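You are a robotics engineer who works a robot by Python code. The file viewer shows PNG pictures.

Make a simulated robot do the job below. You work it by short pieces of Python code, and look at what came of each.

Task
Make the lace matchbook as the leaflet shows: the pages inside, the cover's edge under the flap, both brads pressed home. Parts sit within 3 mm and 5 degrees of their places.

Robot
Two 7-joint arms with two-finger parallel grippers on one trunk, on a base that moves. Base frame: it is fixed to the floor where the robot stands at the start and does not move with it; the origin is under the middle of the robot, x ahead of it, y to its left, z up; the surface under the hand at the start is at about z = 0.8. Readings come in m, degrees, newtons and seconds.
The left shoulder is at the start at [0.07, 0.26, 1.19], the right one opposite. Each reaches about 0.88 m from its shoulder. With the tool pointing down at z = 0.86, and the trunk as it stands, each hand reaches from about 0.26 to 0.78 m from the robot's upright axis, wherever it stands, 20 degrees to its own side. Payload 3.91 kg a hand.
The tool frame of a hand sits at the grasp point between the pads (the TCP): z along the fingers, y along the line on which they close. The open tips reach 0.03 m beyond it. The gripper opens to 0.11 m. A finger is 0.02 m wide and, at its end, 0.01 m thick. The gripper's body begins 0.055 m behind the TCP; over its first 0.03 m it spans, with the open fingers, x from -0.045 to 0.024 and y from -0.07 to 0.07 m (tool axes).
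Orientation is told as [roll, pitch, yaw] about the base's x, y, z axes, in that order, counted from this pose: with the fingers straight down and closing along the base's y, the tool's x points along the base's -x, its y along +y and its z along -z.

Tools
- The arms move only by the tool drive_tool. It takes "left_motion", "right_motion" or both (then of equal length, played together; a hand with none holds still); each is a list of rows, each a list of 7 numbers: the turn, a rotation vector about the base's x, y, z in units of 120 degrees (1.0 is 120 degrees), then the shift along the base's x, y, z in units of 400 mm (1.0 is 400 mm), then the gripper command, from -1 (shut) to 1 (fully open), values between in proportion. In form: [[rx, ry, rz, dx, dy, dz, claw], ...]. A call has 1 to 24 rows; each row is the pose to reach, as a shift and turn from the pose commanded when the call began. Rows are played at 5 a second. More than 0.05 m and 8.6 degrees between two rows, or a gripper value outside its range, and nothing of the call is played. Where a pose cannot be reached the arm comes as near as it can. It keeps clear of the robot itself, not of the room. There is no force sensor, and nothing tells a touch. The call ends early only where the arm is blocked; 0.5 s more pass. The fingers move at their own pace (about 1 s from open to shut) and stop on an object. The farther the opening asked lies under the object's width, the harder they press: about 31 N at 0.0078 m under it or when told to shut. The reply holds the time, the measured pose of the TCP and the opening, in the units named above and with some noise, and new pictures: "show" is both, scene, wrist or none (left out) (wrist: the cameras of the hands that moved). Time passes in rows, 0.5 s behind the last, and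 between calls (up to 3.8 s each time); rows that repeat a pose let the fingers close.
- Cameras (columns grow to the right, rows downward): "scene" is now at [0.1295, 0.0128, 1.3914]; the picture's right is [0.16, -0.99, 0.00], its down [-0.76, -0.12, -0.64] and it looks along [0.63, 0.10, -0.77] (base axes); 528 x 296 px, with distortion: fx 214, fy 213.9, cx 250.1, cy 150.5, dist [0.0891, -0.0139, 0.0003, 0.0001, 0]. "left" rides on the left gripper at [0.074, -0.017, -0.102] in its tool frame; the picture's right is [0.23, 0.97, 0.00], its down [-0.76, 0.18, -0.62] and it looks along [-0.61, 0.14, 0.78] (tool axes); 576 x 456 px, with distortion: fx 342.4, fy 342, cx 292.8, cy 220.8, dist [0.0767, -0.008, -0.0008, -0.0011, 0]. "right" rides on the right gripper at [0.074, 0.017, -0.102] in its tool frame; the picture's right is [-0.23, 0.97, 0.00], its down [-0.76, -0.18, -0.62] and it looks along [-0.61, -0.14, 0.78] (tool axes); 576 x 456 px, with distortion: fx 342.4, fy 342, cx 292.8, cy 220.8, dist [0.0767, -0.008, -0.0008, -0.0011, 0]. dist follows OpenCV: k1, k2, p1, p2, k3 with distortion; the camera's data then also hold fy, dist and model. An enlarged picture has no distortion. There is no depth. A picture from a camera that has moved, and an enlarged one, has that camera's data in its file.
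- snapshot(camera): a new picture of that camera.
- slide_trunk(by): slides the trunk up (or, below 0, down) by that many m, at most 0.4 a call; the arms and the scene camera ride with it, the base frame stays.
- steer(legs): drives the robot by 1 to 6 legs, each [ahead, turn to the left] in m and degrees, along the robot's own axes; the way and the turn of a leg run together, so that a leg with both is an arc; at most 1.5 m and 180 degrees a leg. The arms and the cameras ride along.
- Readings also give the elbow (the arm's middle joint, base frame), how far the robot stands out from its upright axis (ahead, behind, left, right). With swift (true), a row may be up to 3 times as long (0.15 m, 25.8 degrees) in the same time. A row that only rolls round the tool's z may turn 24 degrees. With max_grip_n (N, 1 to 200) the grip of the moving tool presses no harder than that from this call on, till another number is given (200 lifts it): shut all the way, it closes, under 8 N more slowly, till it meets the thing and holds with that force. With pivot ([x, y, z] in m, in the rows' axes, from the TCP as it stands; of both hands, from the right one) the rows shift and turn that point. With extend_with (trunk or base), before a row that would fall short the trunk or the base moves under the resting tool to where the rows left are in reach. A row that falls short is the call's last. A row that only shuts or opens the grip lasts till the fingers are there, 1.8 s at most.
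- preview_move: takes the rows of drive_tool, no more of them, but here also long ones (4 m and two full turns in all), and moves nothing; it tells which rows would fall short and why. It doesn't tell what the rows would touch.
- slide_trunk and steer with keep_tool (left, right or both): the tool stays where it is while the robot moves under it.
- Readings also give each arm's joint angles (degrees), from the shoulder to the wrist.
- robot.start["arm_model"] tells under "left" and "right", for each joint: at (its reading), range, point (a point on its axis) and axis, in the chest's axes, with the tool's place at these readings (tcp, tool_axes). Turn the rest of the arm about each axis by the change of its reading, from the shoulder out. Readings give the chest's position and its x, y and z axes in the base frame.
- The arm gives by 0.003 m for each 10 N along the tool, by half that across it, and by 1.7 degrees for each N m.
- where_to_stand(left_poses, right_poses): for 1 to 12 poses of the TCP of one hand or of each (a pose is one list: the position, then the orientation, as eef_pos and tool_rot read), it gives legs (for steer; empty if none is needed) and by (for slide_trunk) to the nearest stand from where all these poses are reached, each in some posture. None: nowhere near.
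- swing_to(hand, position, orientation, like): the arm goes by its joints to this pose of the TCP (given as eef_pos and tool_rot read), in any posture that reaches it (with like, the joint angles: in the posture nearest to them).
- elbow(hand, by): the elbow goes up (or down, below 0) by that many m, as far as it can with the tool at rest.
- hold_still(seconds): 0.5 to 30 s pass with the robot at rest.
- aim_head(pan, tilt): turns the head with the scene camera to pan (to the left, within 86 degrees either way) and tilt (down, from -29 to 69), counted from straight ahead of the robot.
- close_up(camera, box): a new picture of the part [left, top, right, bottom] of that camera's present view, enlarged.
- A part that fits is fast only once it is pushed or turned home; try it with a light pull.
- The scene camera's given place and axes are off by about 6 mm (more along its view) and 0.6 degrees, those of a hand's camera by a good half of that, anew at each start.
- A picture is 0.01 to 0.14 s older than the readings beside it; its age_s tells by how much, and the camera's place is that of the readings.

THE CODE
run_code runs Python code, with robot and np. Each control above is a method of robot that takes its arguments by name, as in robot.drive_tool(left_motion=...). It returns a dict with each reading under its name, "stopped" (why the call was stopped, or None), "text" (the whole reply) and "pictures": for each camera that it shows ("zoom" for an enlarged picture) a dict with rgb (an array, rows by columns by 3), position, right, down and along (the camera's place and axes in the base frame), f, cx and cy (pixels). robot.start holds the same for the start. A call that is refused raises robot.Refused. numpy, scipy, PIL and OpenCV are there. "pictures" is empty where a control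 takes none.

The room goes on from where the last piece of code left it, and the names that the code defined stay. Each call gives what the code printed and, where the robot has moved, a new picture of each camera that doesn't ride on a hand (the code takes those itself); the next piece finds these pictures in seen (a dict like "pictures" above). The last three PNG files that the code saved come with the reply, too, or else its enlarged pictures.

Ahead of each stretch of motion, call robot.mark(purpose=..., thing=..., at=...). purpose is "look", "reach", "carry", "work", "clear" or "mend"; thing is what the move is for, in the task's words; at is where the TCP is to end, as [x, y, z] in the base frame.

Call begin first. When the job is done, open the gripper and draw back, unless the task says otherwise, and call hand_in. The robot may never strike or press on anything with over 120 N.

Request:
begin()

```text
The code runs in /workdir/runs/start0.
time: 0.0
left_eef_pos: [0.499, 0.3764, 1.1104]
left_tool_rot: [-0.1, -0.1, 0.0]
left_opening: 0.1101
left_joint angles: [133.5, 44.3, -123.2, 101.9, -83.6, 28.9, 140.2]
left_elbow: [0.2925, 0.5066, 1.3765]
right_eef_pos: [0.3711, -0.1068, 1.1351]
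right_tool_rot: [0.0, 0.0, -0.1]
right_opening: 0.1099
right_joint angles: [122.8, 18.8, -83.7, 126.5, -83.6, 34.7, -158.5]
right_elbow: [0.3792, -0.3553, 1.3909]
trunk travel left (down, up): [-0.7, 0.24]
robot x, y, heading: [0.003, -0.0017, -0.1]
stands out: [0.552, 0.284, 0.588, 0.419]
chest position: [0.0007, -0.0006, 1.1908]
chest axes: [[1.0, 0.0, -0.0002], [0.0, 1.0, -0.0001], [0.0002, 0.0001, 1.0]]
head pan, tilt: [9.0, 50.4]
at 0 s; pictures: scene
```

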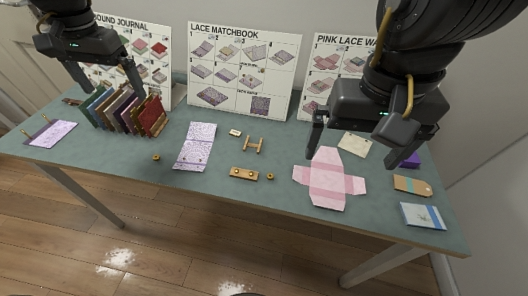

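```python
from PIL import Image
import cv2, json
def save(p,name,scale=1):
    im=Image.fromarray(np.asarray(p['rgb']).astype(np.uint8))
    if scale!=1: im=im.resize((int(im.width*scale),int(im.height*scale)),Image.LANCZOS)
    im.save(name)
print(robot.start.keys())
r=robot.close_up(camera='scene',box=[180,15,310,125])
print(r['text']); z1=r['pictures']['zoom']; print({k:v for k,v in z1.items() if k!='rgb'}, z1['rgb'].shape)
save(z1,'leaf.png')
r=robot.close_up(camera='scene',box=[140,110,290,195])
z2=r['pictures']['zoom']; save(z2,'parts.png'); print(z2['rgb'].shape)
```

```text
dict_keys(['stopped', 'text', 'time', 'left_eef_pos', 'left_tool_rot', 'left_opening', 'left_joint angles', 'left_elbow', 'right_eef_pos', 'right_tool_rot', 'right_opening', 'right_joint angles', 'right_elbow', 'trunk travel left (down, up)', 'robot x, y, heading', 'stands out', 'chest position', 'chest axes', 'head pan, tilt', 'pictures', 'arm_model'])
2.79 times; it has an f, cx and cy of its own
{'position': array([0.1295, 0.0128, 1.3914]), 'right': array([ 1.571e-01, -9.876e-01,  1.000e-04]), 'down': array([-0.7612, -0.1212, -0.6371]), 'along': array([ 0.6292,  0.1   , -0.7708]), 'f': 596.7, 'cx': 277.7, 'cy': 366.6, 'age_s': 0.04} (296, 528, 3)
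(296, 528, 3)
at 0 s; pictures: leaf.png, parts.png
```

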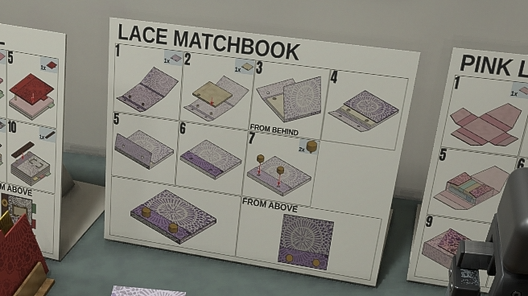

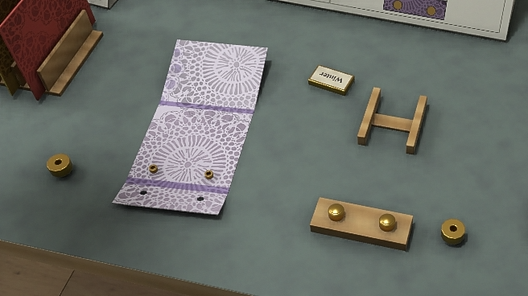

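```python
def zoom(box,name,cam='scene',scale=2):
    r=robot.close_up(camera=cam,box=box); p=r['pictures']['zoom']; save(p,name,scale); return p
a=zoom([186,28,246,62],'l1.png',scale=2.5)
b=zoom([240,30,304,70],'l2.png',scale=2.5)
c=zoom([184,56,274,92],'l3.png',scale=2.5)
```

```text
at 0 s; pictures: l1.png, l2.png, l3.png
```

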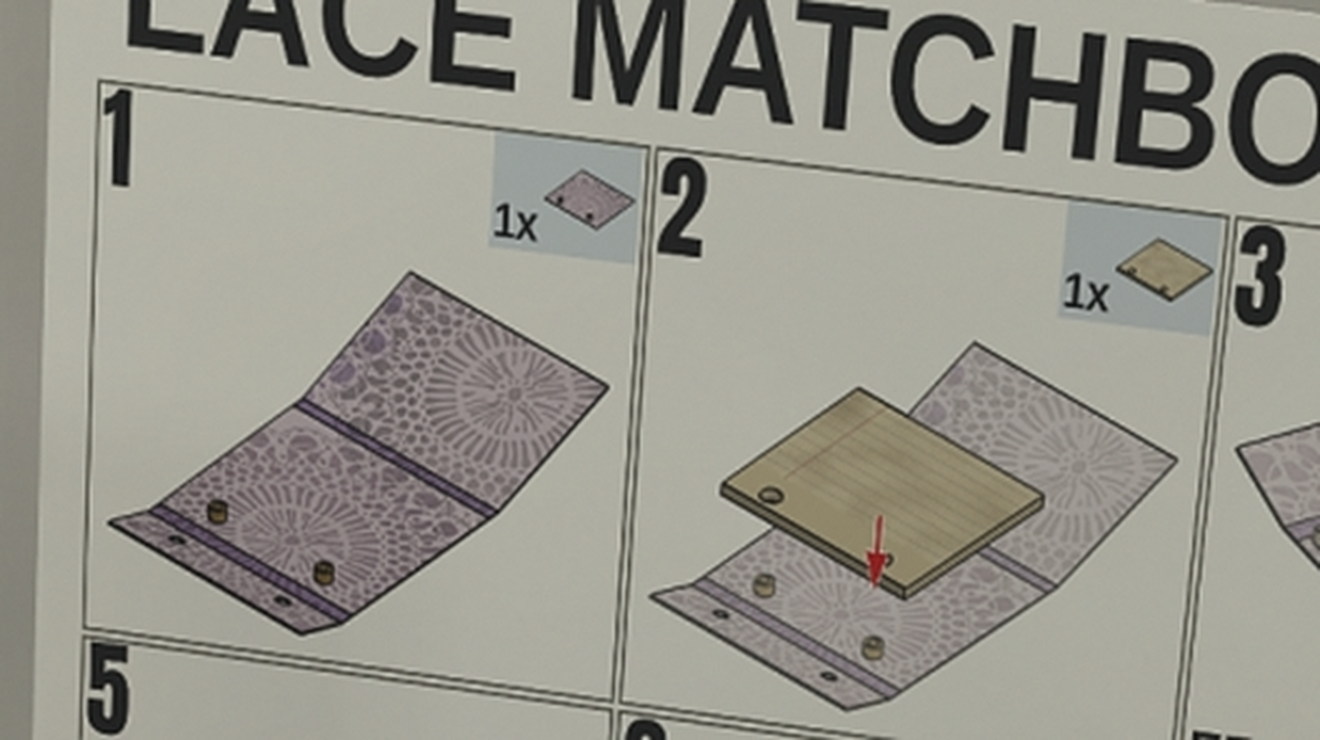

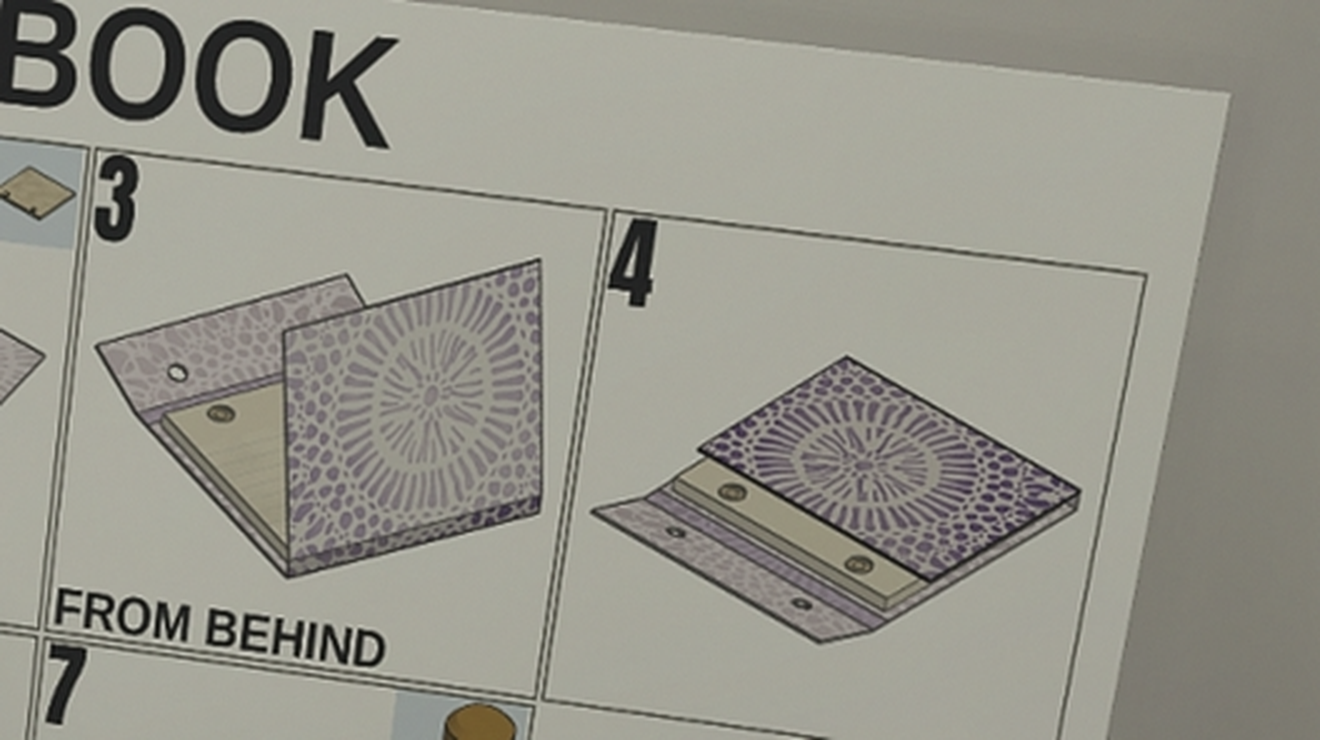

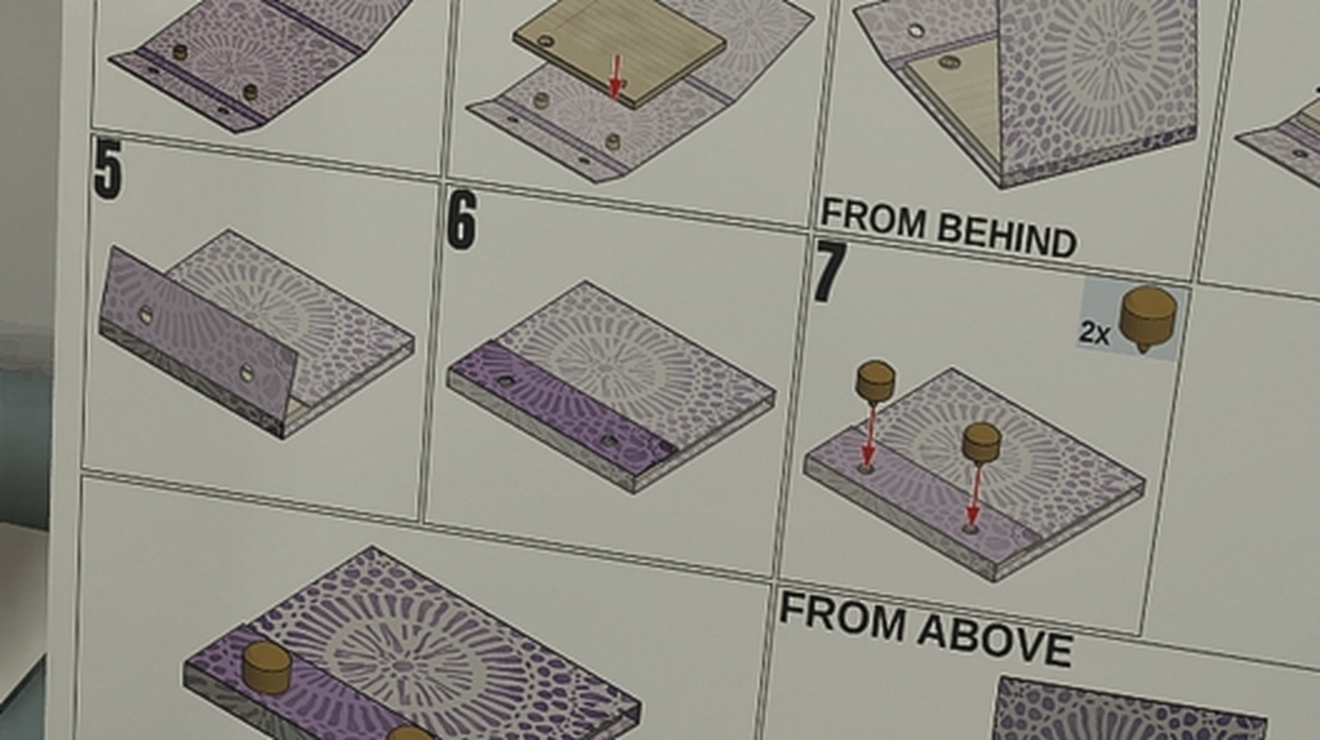

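```python
a=zoom([184,80,294,124],'l1.png',scale=2.5)
b=zoom([160,115,235,178],'l2.png',scale=2.5)
c=zoom([215,122,290,188],'l3.png',scale=2.5)
```

```text
at 0 s; pictures: l1.png, l2.png, l3.png
```

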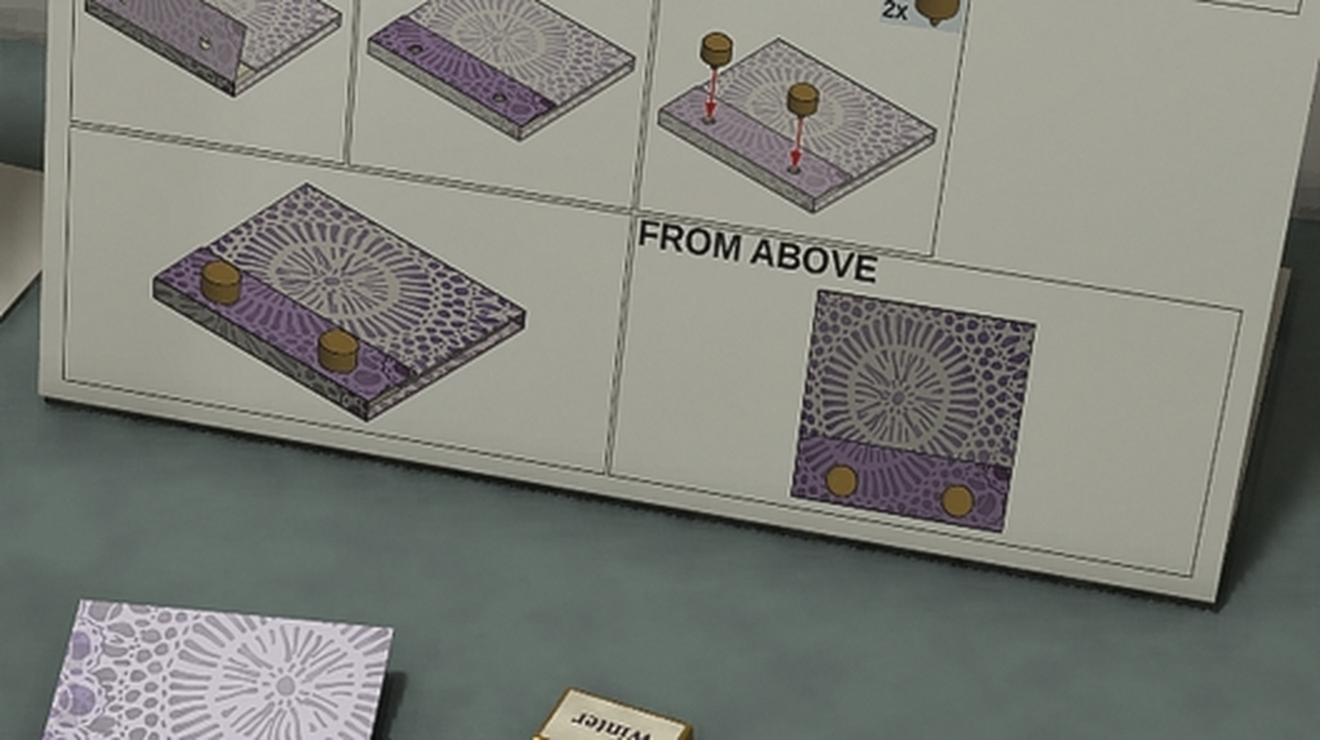

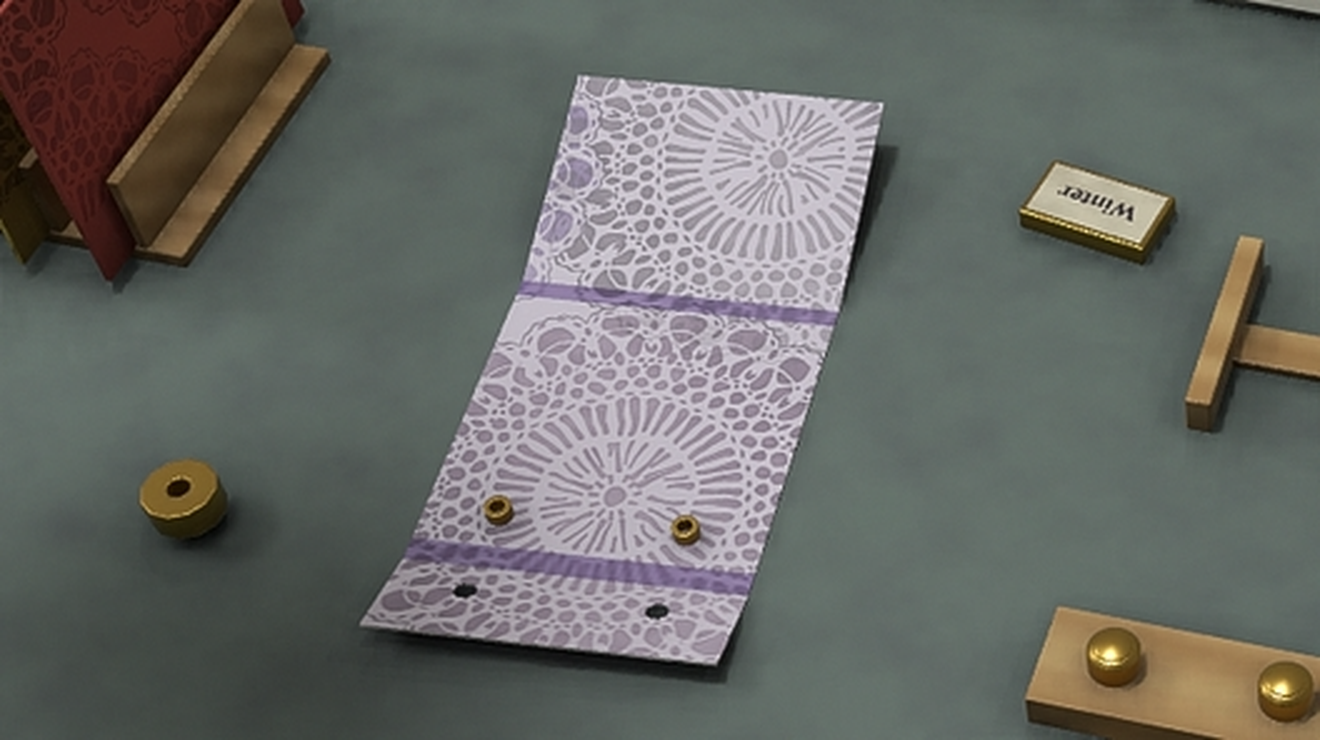

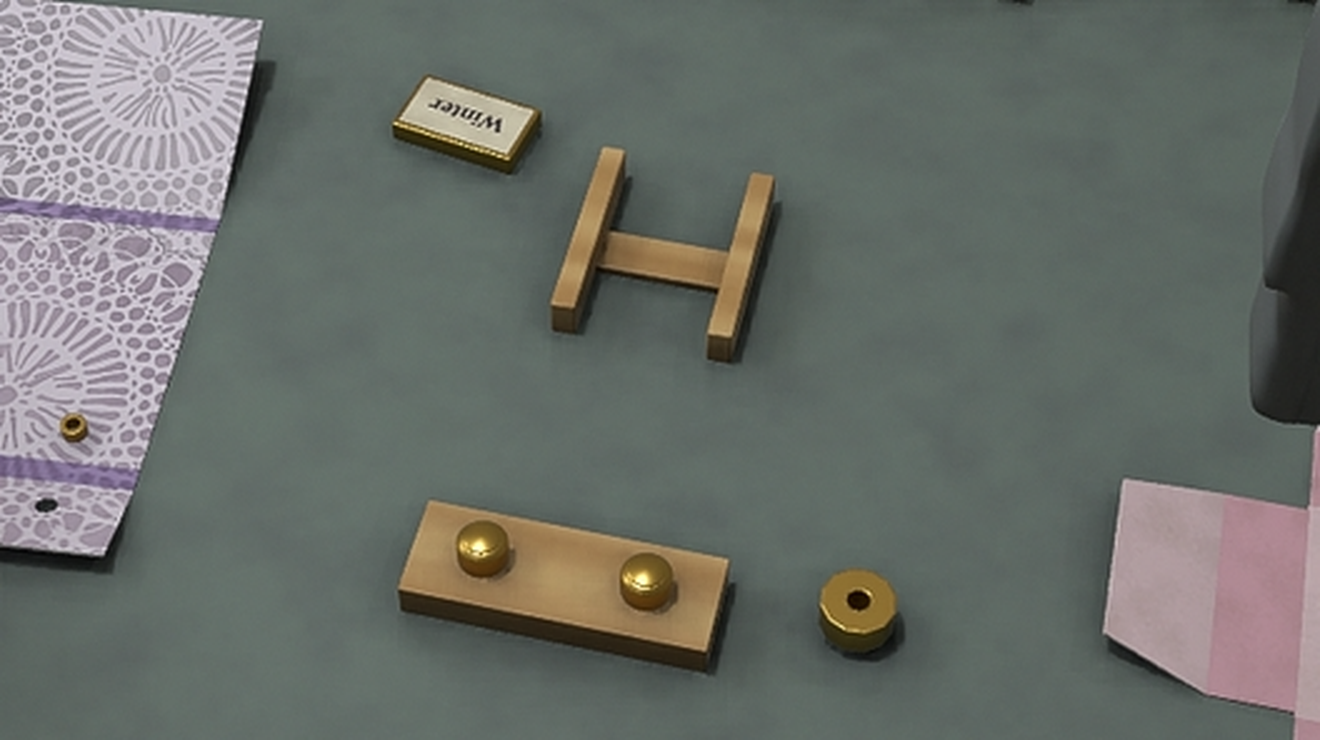

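```python
a=zoom([320,115,400,175],'l1.png',scale=2.5)
b=zoom([280,110,480,260],'l2.png',scale=2.5)
c=zoom([0,60,180,175],'l3.png',scale=2.5)
```

```text
at 0 s; pictures: l1.png, l2.png, l3.png
```

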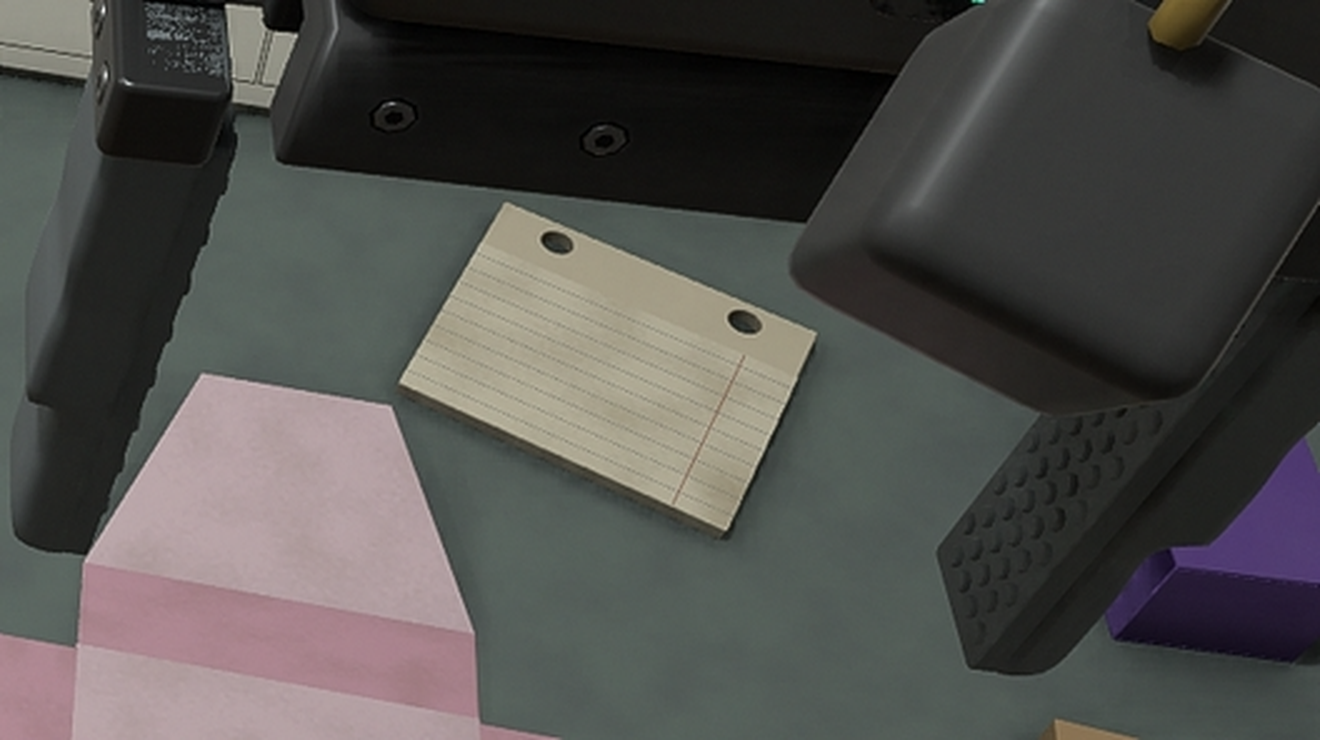

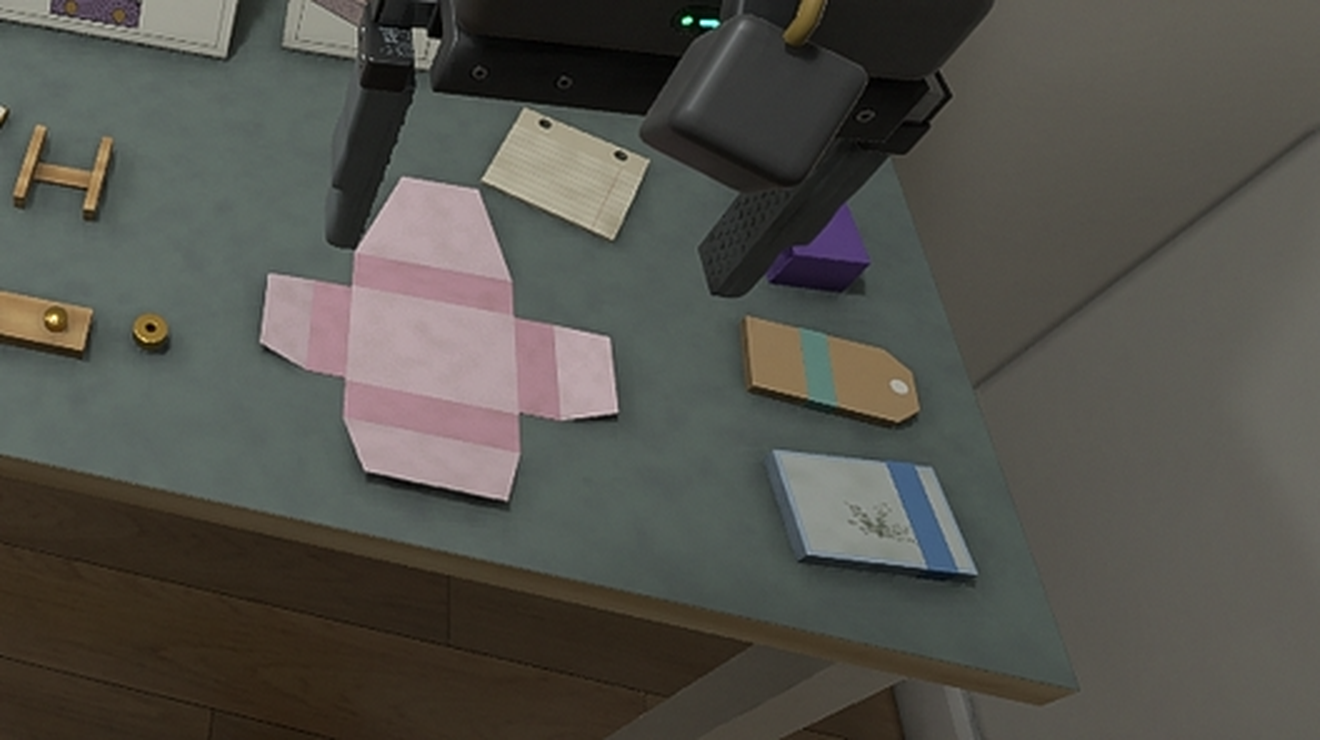

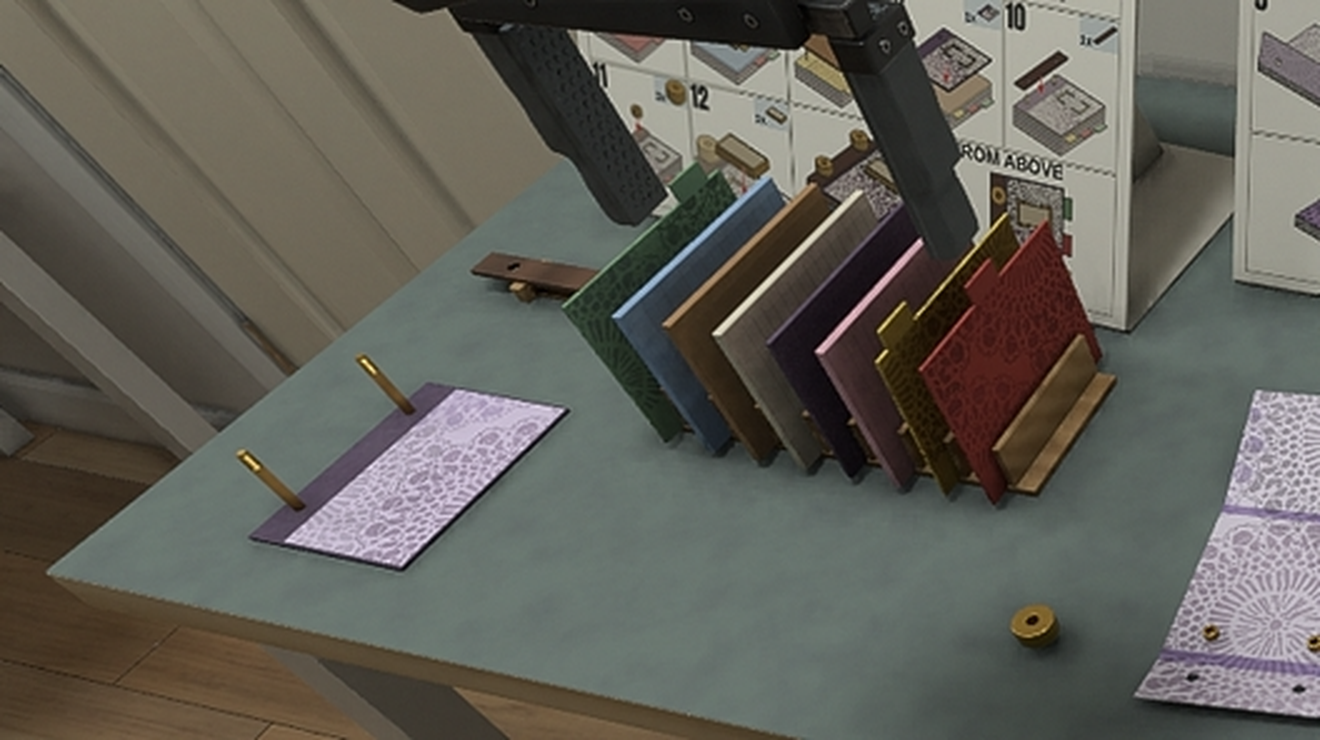

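```python
rl=robot.snapshot(camera='left'); L0=rl['pictures']['left']; save(L0,'l1.png',2)
rr=robot.snapshot(camera='right'); R0=rr['pictures']['right']; save(R0,'l2.png',2)
print({k:v for k,v in L0.items() if k!='rgb'}); print({k:v for k,v in R0.items() if k!='rgb'})
S0=robot.snapshot(camera='scene')['pictures']['scene']; save(S0,'l3.png',2.5)
print({k:v for k,v in S0.items() if k!='rgb'})
print(robot.start['arm_model'])
```

```text
{'position': array([0.4252, 0.3617, 1.2134]), 'right': array([-0.2258,  0.9742, -0.    ]), 'down': array([0.762 , 0.1766, 0.623 ]), 'along': array([ 0.6069,  0.1407, -0.7822]), 'f': 342.4, 'cx': 292.8, 'cy': 220.8, 'fy': 342.0, 'dist': array([ 0.0767, -0.008 , -0.0008, -0.0011,  0.    ]), 'model': 'radial', 'age_s': 0.042}
{'position': array([ 0.2986, -0.0886,  1.2372]), 'right': array([2.279e-01, 9.737e-01, 4.000e-04]), 'down': array([ 0.7611, -0.1784,  0.6236]), 'along': array([ 0.6072, -0.1418, -0.7817]), 'f': 342.4, 'cx': 292.8, 'cy': 220.8, 'fy': 342.0, 'dist': array([ 0.0767, -0.008 , -0.0008, -0.0011,  0.    ]), 'model': 'radial', 'age_s': 0.019}
{'position': array([0.1295, 0.0128, 1.3914]), 'right': array([ 1.571e-01, -9.876e-01,  1.000e-04]), 'down': array([-0.7612, -0.1212, -0.6371]), 'along': array([ 0.6292,  0.1   , -0.7708]), 'f': 214.0, 'cx': 250.1, 'cy': 150.5, 'fy': 213.9, 'dist': array([ 0.0891, -0.0139,  0.0003,  0.0001,  0.    ]), 'model': 'radial', 'age_s': 0.04}
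{'left': {'at': [133.5, 44.27, -123.22, 101.86, -83.65, 28.91, 140.24], 'range': [[-66.0, 170.0], [-23.0, 147.0], [-147.0, 147.0], [2.0, 144.0], [-84.0, 84.0], [-115.0, 115.0], [-172.0, 172.0]], 'point': [[0.0698, 0.1877, 0.0001], [0.0698, 0.26, 0.0001], [0.1288, 0.3392, 0.0561], [0.2911, 0.5055, 0.1869], [0.4691, 0.3536, 0.1794], [0.4979, 0.3775, 0.1115], [0.4979, 0.3775, 0.0565]], 'axis': [[0.0, -1.0, -0.0001], [-0.6885, -0.0001, 0.7252], [-0.5193, -0.6979, -0.4931], [0.2986, 0.3925, -0.8699], [-0.6728, -0.5599, -0.4836], [-0.6397, 0.7687, 0.0], [-0.0001, 0.0, 1.0]], 'slides': [False, False, False, False, False, False, False], 'tcp': [0.4979, 0.3775, -0.0785], 'tool_axes': [[-1.0, -0.0002, -0.0001], [-0.0002, 1.0, 0.0], [0.0001, 0.0, -1.0]]}, 'right': {'at': [122.75, 18.75, -83.66, 126.47, -83.65, 34.74, -158.48], 'range': [[-66.0, 170.0], [-23.0, 147.0], [-147.0, 147.0], [2.0, 144.0], [-84.0, 84.0], [-115.0, 115.0], [-172.0, 172.0]], 'point': [[0.0698, -0.1879, 0.0001], [0.0698, -0.2603, 0.0001], [0.1602, -0.2968, 0.0582], [0.3776, -0.3528, 0.2022], [0.3304, -0.1235, 0.1988], [0.3716, -0.1073, 0.1351], [0.3716, -0.1072, 0.0801]], 'axis': [[0.0, -1.0, -0.0001], [0.5411, 0.0001, -0.8409], [0.7963, -0.3215, 0.5124], [-0.5677, -0.1047, 0.8166], [0.7645, 0.3009, 0.5701], [-0.3663, 0.9305, 0.0001], [0.0002, 0.0002, -1.0]], 'slides': [False, False, False, False, False, False, False], 'tcp': [0.3716, -0.1072, -0.0549], 'tool_axes': [[-1.0, 0.0006, -0.0002], [0.0006, 1.0, 0.0002], [0.0002, 0.0002, -1.0]]}}
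at 0 s; pictures: l1.png, l2.png, l3.png
```

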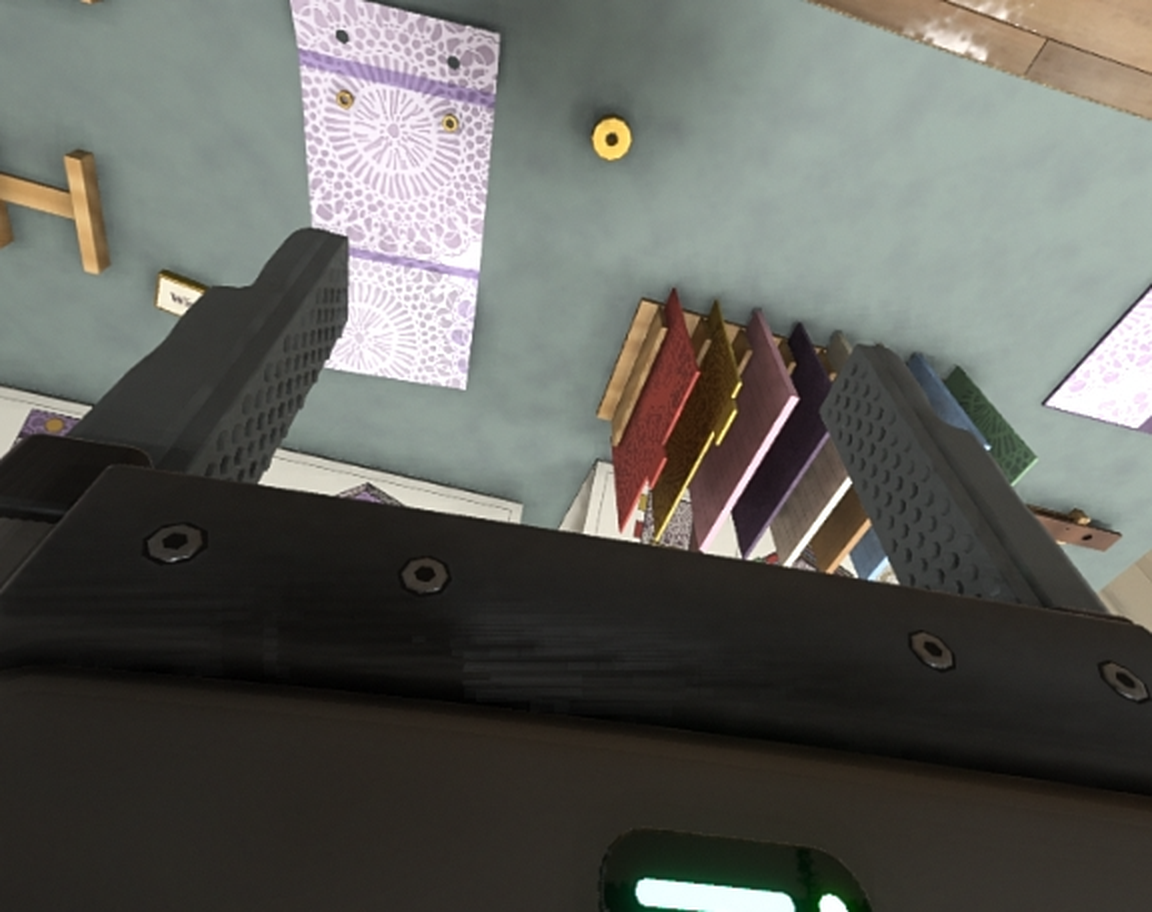

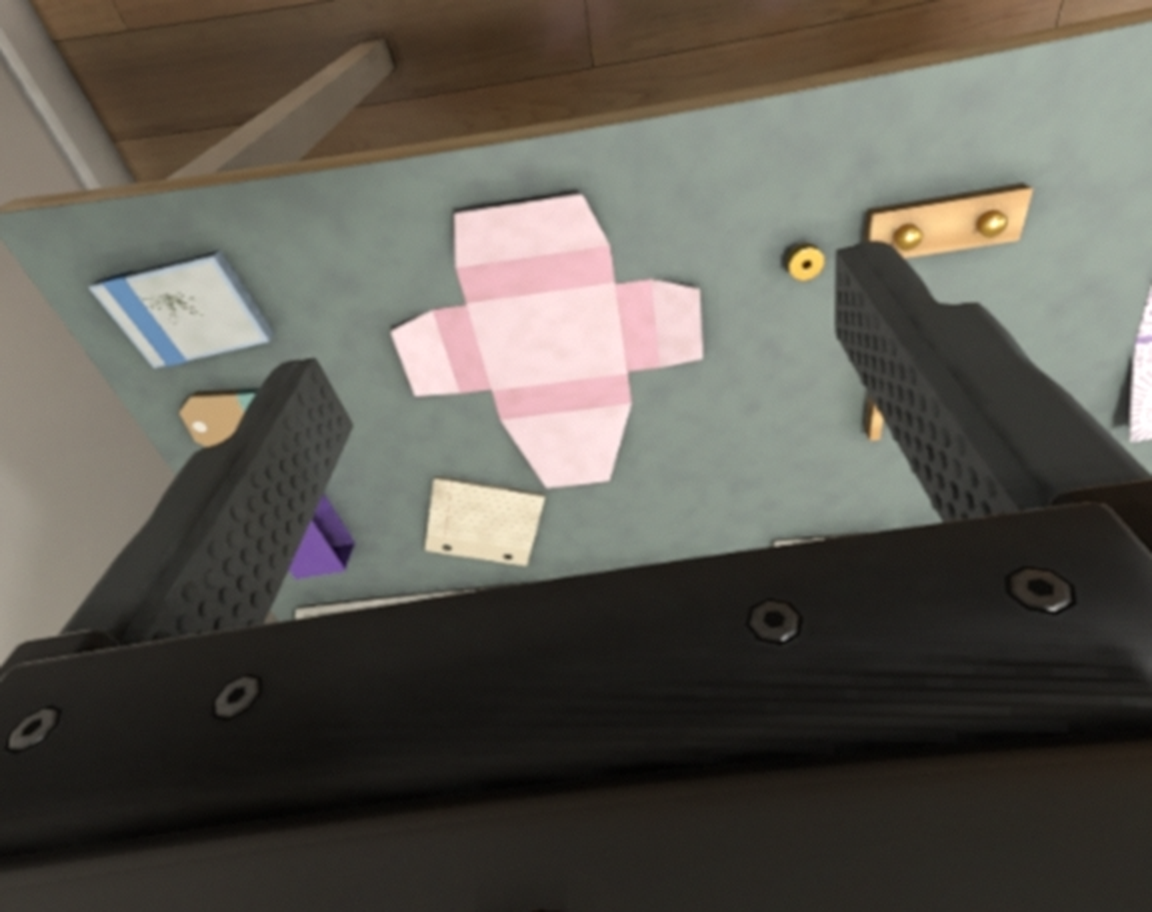

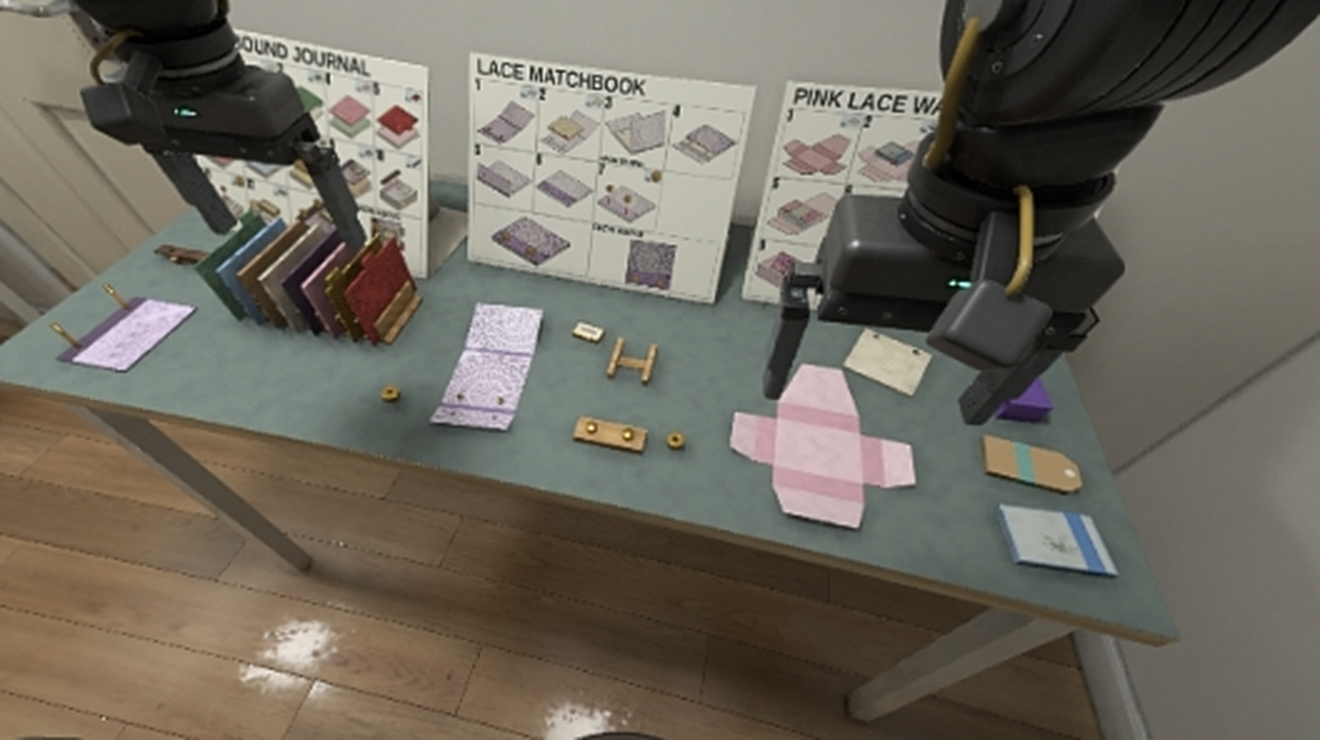

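```python
from scipy.spatial.transform import Rotation as Rot
from scipy.optimize import least_squares
def ray(p,u,v):
    f=p['f']; fy=p.get('fy',f)
    if 'dist' in p and p['dist'] is not None:
        K=np.array([[f,0,p['cx']],[0,fy,p['cy']],[0,0,1.]])
        x,y=cv2.undistortPoints(np.array([[[u,v]]],float),K,np.array(p['dist'],float))[0,0]
    else: x,y=(u-p['cx'])/f,(v-p['cy'])/fy
    d=x*np.array(p['right'])+y*np.array(p['down'])+np.array(p['along'])
    return np.array(p['position'],float),d/np.linalg.norm(d)
def onz(p,u,v,z):
    o,d=ray(p,u,v); return o+d*(z-o[2])/d[2]
def proj(p,X):
    X=np.atleast_2d(np.array(X,float))-p['position']
    c=np.stack([X@p['right'],X@p['down'],X@p['along']],1)
    x,y=c[:,0]/c[:,2],c[:,1]/c[:,2]
    if 'dist' in p and p['dist'] is not None:
        k1,k2,p1,p2,k3=p['dist']; r2=x*x+y*y; g=1+k1*r2+k2*r2**2+k3*r2**3
        x,y=x*g+2*p1*x*y+p2*(r2+2*x*x), y*g+p1*(r2+2*y*y)+2*p2*x*y
    return np.stack([p['f']*x+p['cx'],p.get('fy',p['f'])*y+p['cy']],1)
def tri(obs):
    A=np.zeros((3,3));b=np.zeros(3);rs=[]
    for p,u,v in obs:
        o,d=ray(p,u,v);M=np.eye(3)-np.outer(d,d);A+=M;b+=M@o;rs.append((o,M))
    X=np.linalg.solve(A,b)
    return X,[float(np.linalg.norm(M@(X-o))) for o,M in rs]
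def S(u,v,s): # coordinates in a picture saved at scale s -> own pixels
    return (u+0.5)/s-0.5,(v+0.5)/s-0.5
np.set_printoptions(precision=4,suppress=True)
Sc=zoom([160,115,235,178],'x.png',scale=2.5)
Sb=zoom([215,122,290,188],'x.png',scale=2.5)
Sp=zoom([320,115,400,175],'x.png',scale=2.5)
Lc=zoom([120,0,330,200],'l1.png','left',2)
Rp=zoom([180,220,300,300],'l2.png','right',2)
Rb=zoom([385,75,525,165],'l3.png','right',2)
```

```text
at 0 s; pictures: l1.png, l2.png, l3.png
```

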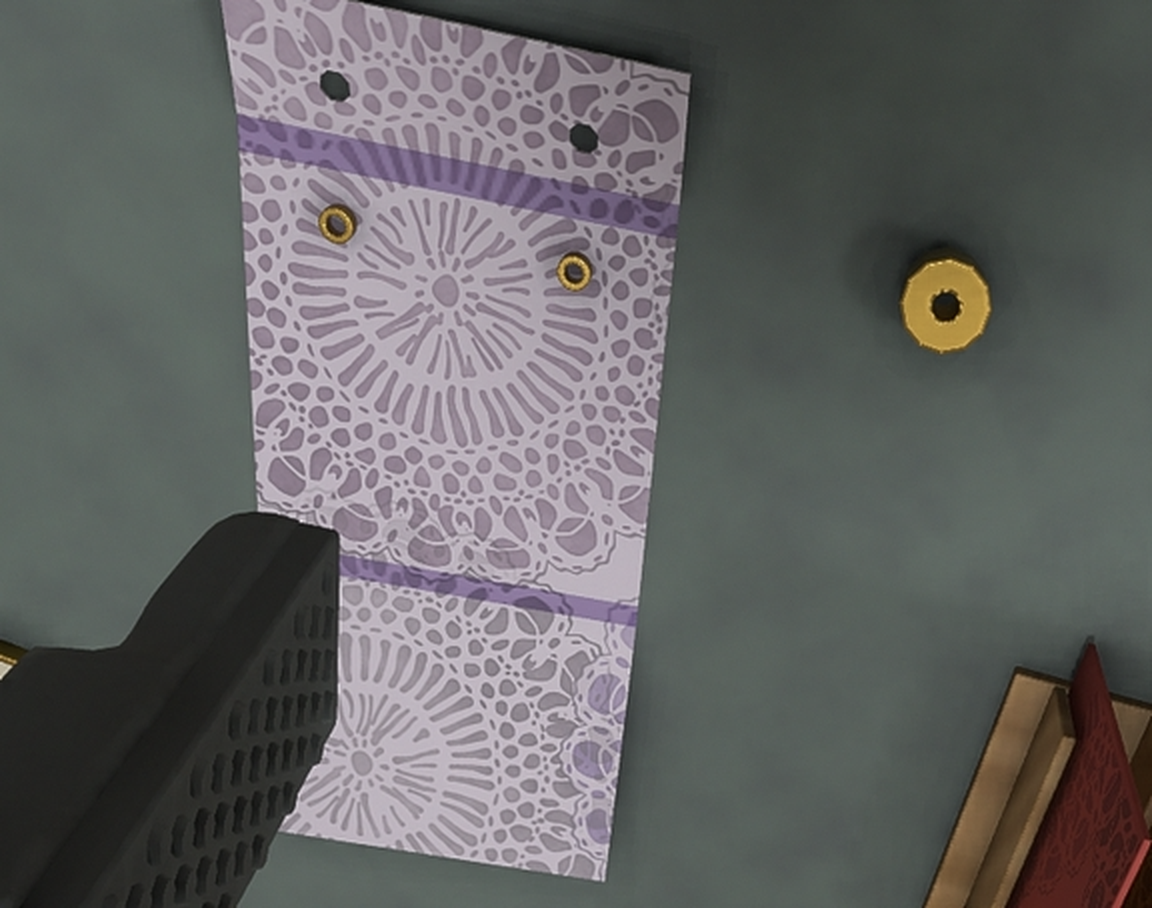

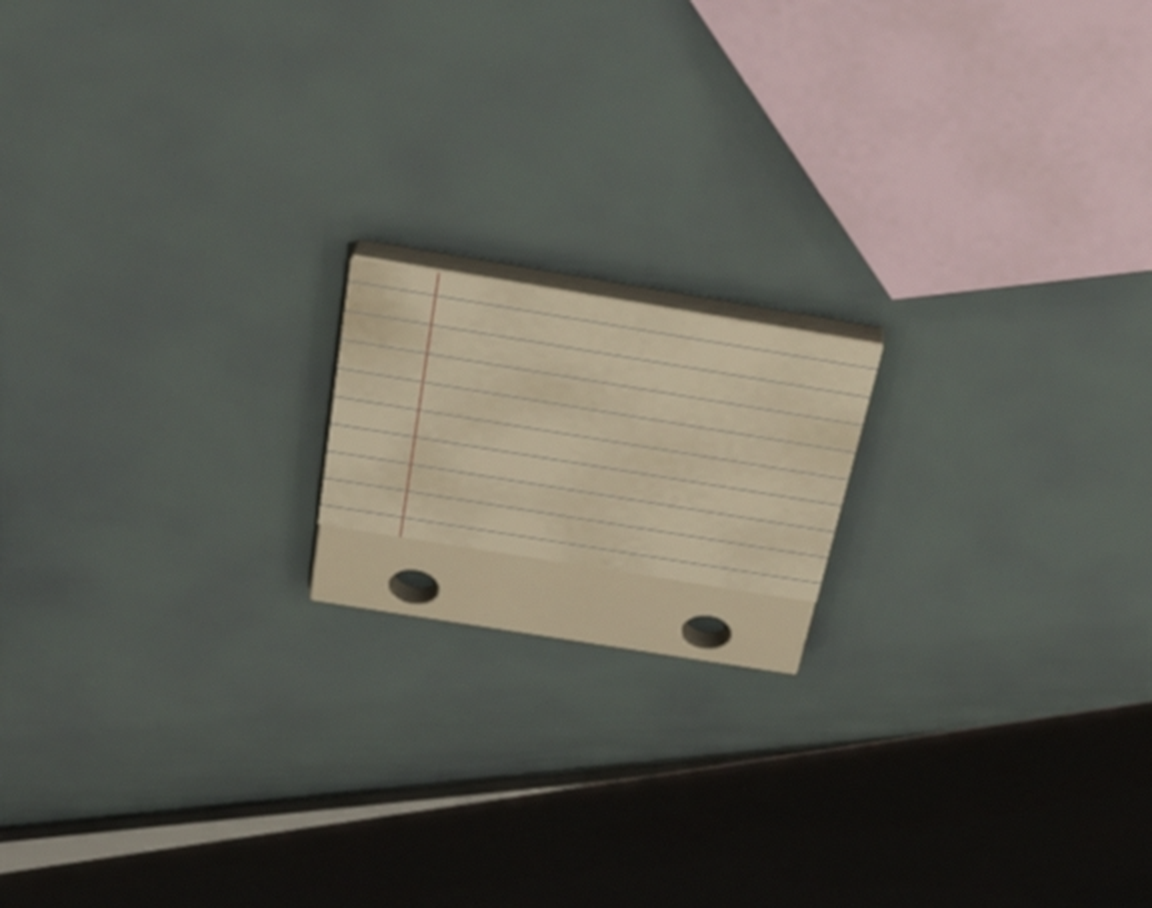

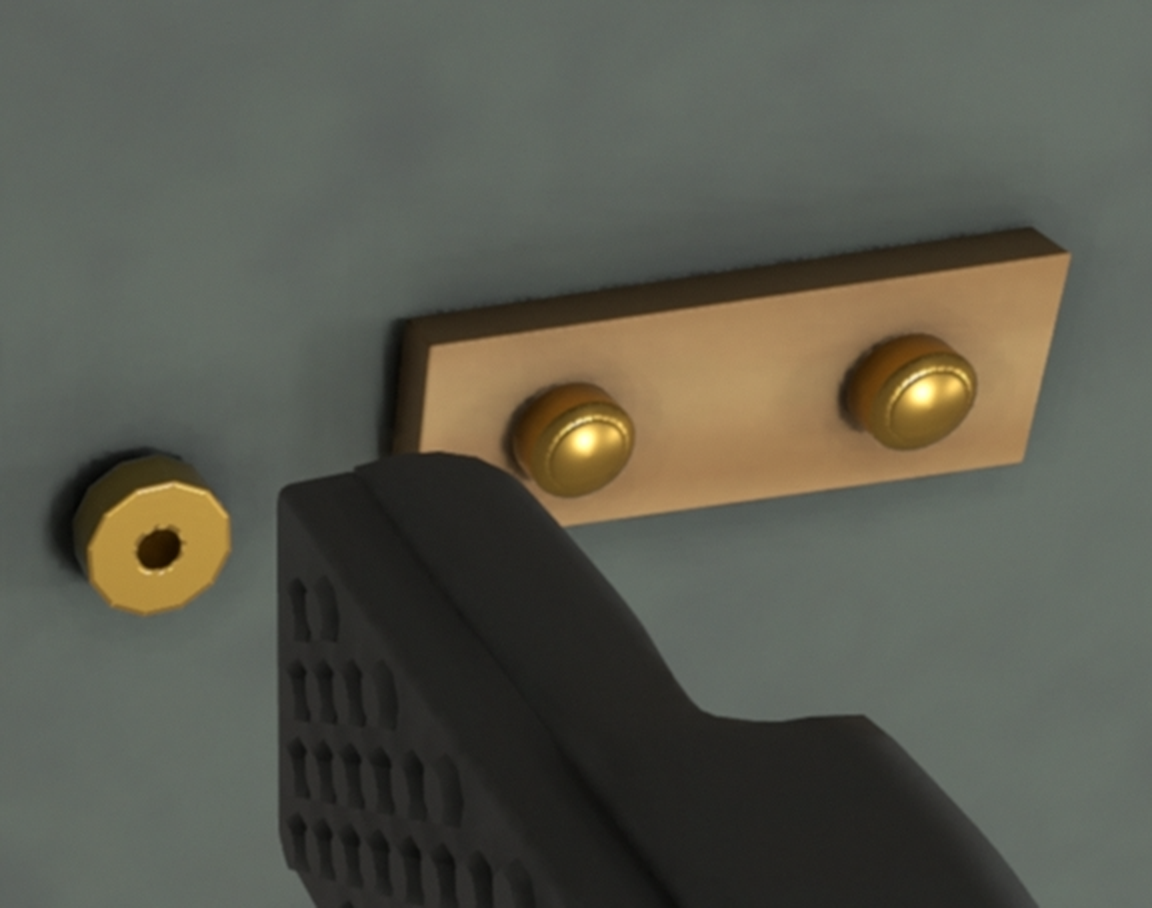

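```python
def T2(n,a,pa,sa,b,pb,sb):
    X,e=tri([(a,*S(*pa,sa)),(b,*S(*pb,sb))]); print(n,X,np.round(e,4)); return X
for n,pa,pb in [('eyeL',(497,507),(575,272)),('eyeR',(685,526),(337,225)),('holeL',(464,590),(583,137)),('holeR',(657,611),(335,85)),
 ('flapcornerL',(360,626),(690,73)),('stripL out',(404,558),(681,206)),('stripL in',(412,540),(677,238)),('stripR out',(748,594),(237,113)),('stripR in',(753,575),(240,146)),
 ('spineL in',(517,295),(638,607)),('spineL out',(524,281),(636,626)),('covL',(579,75),(605,881)),('rosette',(615,496),(446,290)),('ros2',(779,159),(361,763)),('nut',(178,487),(945,305))]:
    T2(n,Sc,pa,2.5,Lc,pb,2)
for n,pa,pb in [('pg far y+',(507,203),(797,674)),('pg far y-',(817,331),(311,600)),('pg near y-',(726,531),(352,254)),('pg near y+',(399,382),(883,343)),('h y+',(556,242),(706,631)),('h y-',(744,321),(413,586)),('pink',(392,406),(891,299))]:
    T2(n,Sp,pa,2.5,Rp,pb,2)
for n,pa,pb in [('nut',(858,600),(158,548)),('blk near y+',(399,590),(1070,254)),('blk near y+ bottom',(400,610),(1032,228)),('blk near y-',(709,652),(430,346)),('blk near y- bot',(707,670),(412,320)),('blk far y+',(430,501),(1023,461)),('brad y+',(483,541),(925,400)),('brad y-',(646,574),(581,447))]:
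    T2(n,Sb,pa,2.5,Rb,pb,2)
```

```text
eyeL [0.5431 0.3114 0.7985] [0.0003 0.0003]
eyeR [0.5458 0.2547 0.7975] [0.0004 0.0004]
holeL [0.5132 0.3102 0.7983] [0. 0.]
holeR [0.5158 0.2536 0.7966] [0.0001 0.0001]
flapcornerL [0.494  0.3327 0.8025] [0.0001 0.0001]
stripL out [0.5238 0.334  0.7942] [0.0004 0.0004]
stripL in [0.5309 0.3342 0.7938] [0.0001 0.0001]
stripR out [0.5276 0.2306 0.7935] [0.0003 0.0003]
stripR in [0.5345 0.2312 0.7934] [0.0003 0.0003]
spineL in [0.6286 0.3373 0.7941] [0.0007 0.0007]
spineL out [0.6348 0.3374 0.7938] [0.0009 0.0009]
covL [0.7093 0.3402 0.8142] [0.0014 0.0014]
rosette [0.5558 0.2802 0.7939] [0.0004 0.0004]
ros2 [0.6889 0.2662 0.8069] [0.0009 0.0009]
nut [0.5269 0.3996 0.8111] [0.0002 0.0002]
pg far y+ [ 0.7356 -0.2444  0.8297] [0.0029 0.0029]
pg far y- [ 0.8941 -0.4411  0.6315] [0.0023 0.0023]
pg near y- [ 0.7142 -0.345   0.7157] [0.0017 0.0017]
pg near y+ [ 0.6964 -0.2206  0.789 ] [0.0027 0.0027]
h y+ [ 0.7456 -0.2673  0.8062] [0.0027 0.0027]
h y- [ 0.7863 -0.3537  0.7407] [0.0026 0.0026]
pink [ 0.6763 -0.2133  0.8001] [0.0028 0.0028]
nut [0.5219 0.0097 0.7987] [0.0025 0.0025]
blk near y+ [0.5047 0.1428 0.7991] [0.0031 0.0031]
blk near y+ bottom [0.5058 0.1437 0.7859] [0.0028 0.0028]
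blk near y- [0.4973 0.0503 0.7999] [0.0029 0.0029]
blk near y- bot [0.4969 0.0506 0.7903] [0.0029 0.0029]
blk far y+ [0.5364 0.1401 0.8004] [0.003 0.003]
brad y+ [0.5183 0.1198 0.8094] [0.0027 0.0027]
brad y- [0.5159 0.0713 0.8066] [0.0024 0.0024]
at 0 s; pictures: none, as the robot has not moved
```

```python
ZT=0.793
for nm,p,s,pts in [('scene',Sp,2.5,[(507,203),(817,331),(726,531),(399,382),(556,242),(744,321)]),('right',Rp,2,[(797,674),(311,600),(352,254),(883,343),(706,631),(413,586)])]:
    P=np.array([onz(p,*S(*q,s),ZT+0.005) for q in pts]); print(nm);print(P)
    print('sides',[round(np.linalg.norm(P[i]-P[(i+1)%4]),4) for i in range(4)],'holes',np.linalg.norm(P[4]-P[5]),'centre',P[:4].mean(0))
    d=(P[0]-P[1])+(P[3]-P[2]); print('yaw',np.degrees(np.arctan2(d[1],d[0]))-90)
for n,q in [('mid leaflet L',(469,262)),('mid leaflet R',(716,303)),('pink L',(743,299)),('journal R',(426,278)),('edge1',(0,378)),('edge2',(1178,637)),('edge3',(600,497)),('rack',(404,345)),('rack2',(422,297)),('winter',(588,332)),('H',(633,362)),('pinktip',(802,364)),('pinktip',(840,368))]:
    print(n,onz(S0,*S(*q,2.5),ZT))
print('pink leaflet from right', onz(R0,*S(296,608,2),ZT), onz(R0,*S(470,590,2),ZT))
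# leaflet top
for n,q in [('top L',(471,53)),('top R',(756,87))]:
    o,d=ray(S0,*S(*q,2.5)); print(n,[ (o+d*(x-o[0])/d[0]) for x in (0.82,0.86,0.9)])
help(robot.preview_move)
```

```text
scene
[[ 0.7653 -0.2575  0.798 ]
 [ 0.7247 -0.3424  0.798 ]
 [ 0.6422 -0.3026  0.798 ]
 [ 0.6845 -0.2173  0.798 ]
 [ 0.7504 -0.2704  0.798 ]
 [ 0.7255 -0.3216  0.798 ]]
sides [np.float64(0.0941), np.float64(0.0916), np.float64(0.0952), np.float64(0.0903)] holes 0.05697466034904688 centre [ 0.7042 -0.28    0.798 ]
yaw -25.965767625806535
right
[[ 0.7742 -0.2578  0.798 ]
 [ 0.7321 -0.3435  0.798 ]
 [ 0.6495 -0.3033  0.798 ]
 [ 0.6917 -0.2175  0.798 ]
 [ 0.7581 -0.2716  0.798 ]
 [ 0.7329 -0.3229  0.798 ]]
sides [np.float64(0.0955), np.float64(0.0919), np.float64(0.0956), np.float64(0.0918)] holes 0.057140698535153606 centre [ 0.7119 -0.2805  0.798 ]
yaw -26.187267754708166
mid leaflet L [0.8317 0.4013 0.793 ]
mid leaflet R [ 0.7958 -0.0299  0.793 ]
pink L [ 0.812  -0.0729  0.793 ]
journal R [0.7788 0.4572 0.793 ]
edge1 [0.4851 0.9163 0.793 ]
edge2 [ 0.3771 -0.4945  0.793 ]
edge3 [0.4255 0.0919 0.793 ]
rack [0.6272 0.4299 0.793 ]
rack2 [0.7329 0.4454 0.793 ]
winter [0.6985 0.1632 0.793 ]
H [0.6482 0.0847 0.793 ]
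pinktip [ 0.683  -0.1606  0.793 ]
pinktip [ 0.6836 -0.2137  0.793 ]
pink leaflet from right [ 0.7854 -0.5021  0.793 ] [ 0.801  -0.3247  0.793 ]
top L [array([0.82  , 0.3125, 1.1251]), array([0.86  , 0.3299, 1.1096]), array([0.9   , 0.3473, 1.0942])]
top R [array([ 0.82  , -0.0321,  1.1104]), array([ 0.86  , -0.0347,  1.0941]), array([ 0.9   , -0.0373,  1.0779])]
Help on function call in module __main__:

call(**given)
at 0 s; pictures: none, as the robot has not moved
```

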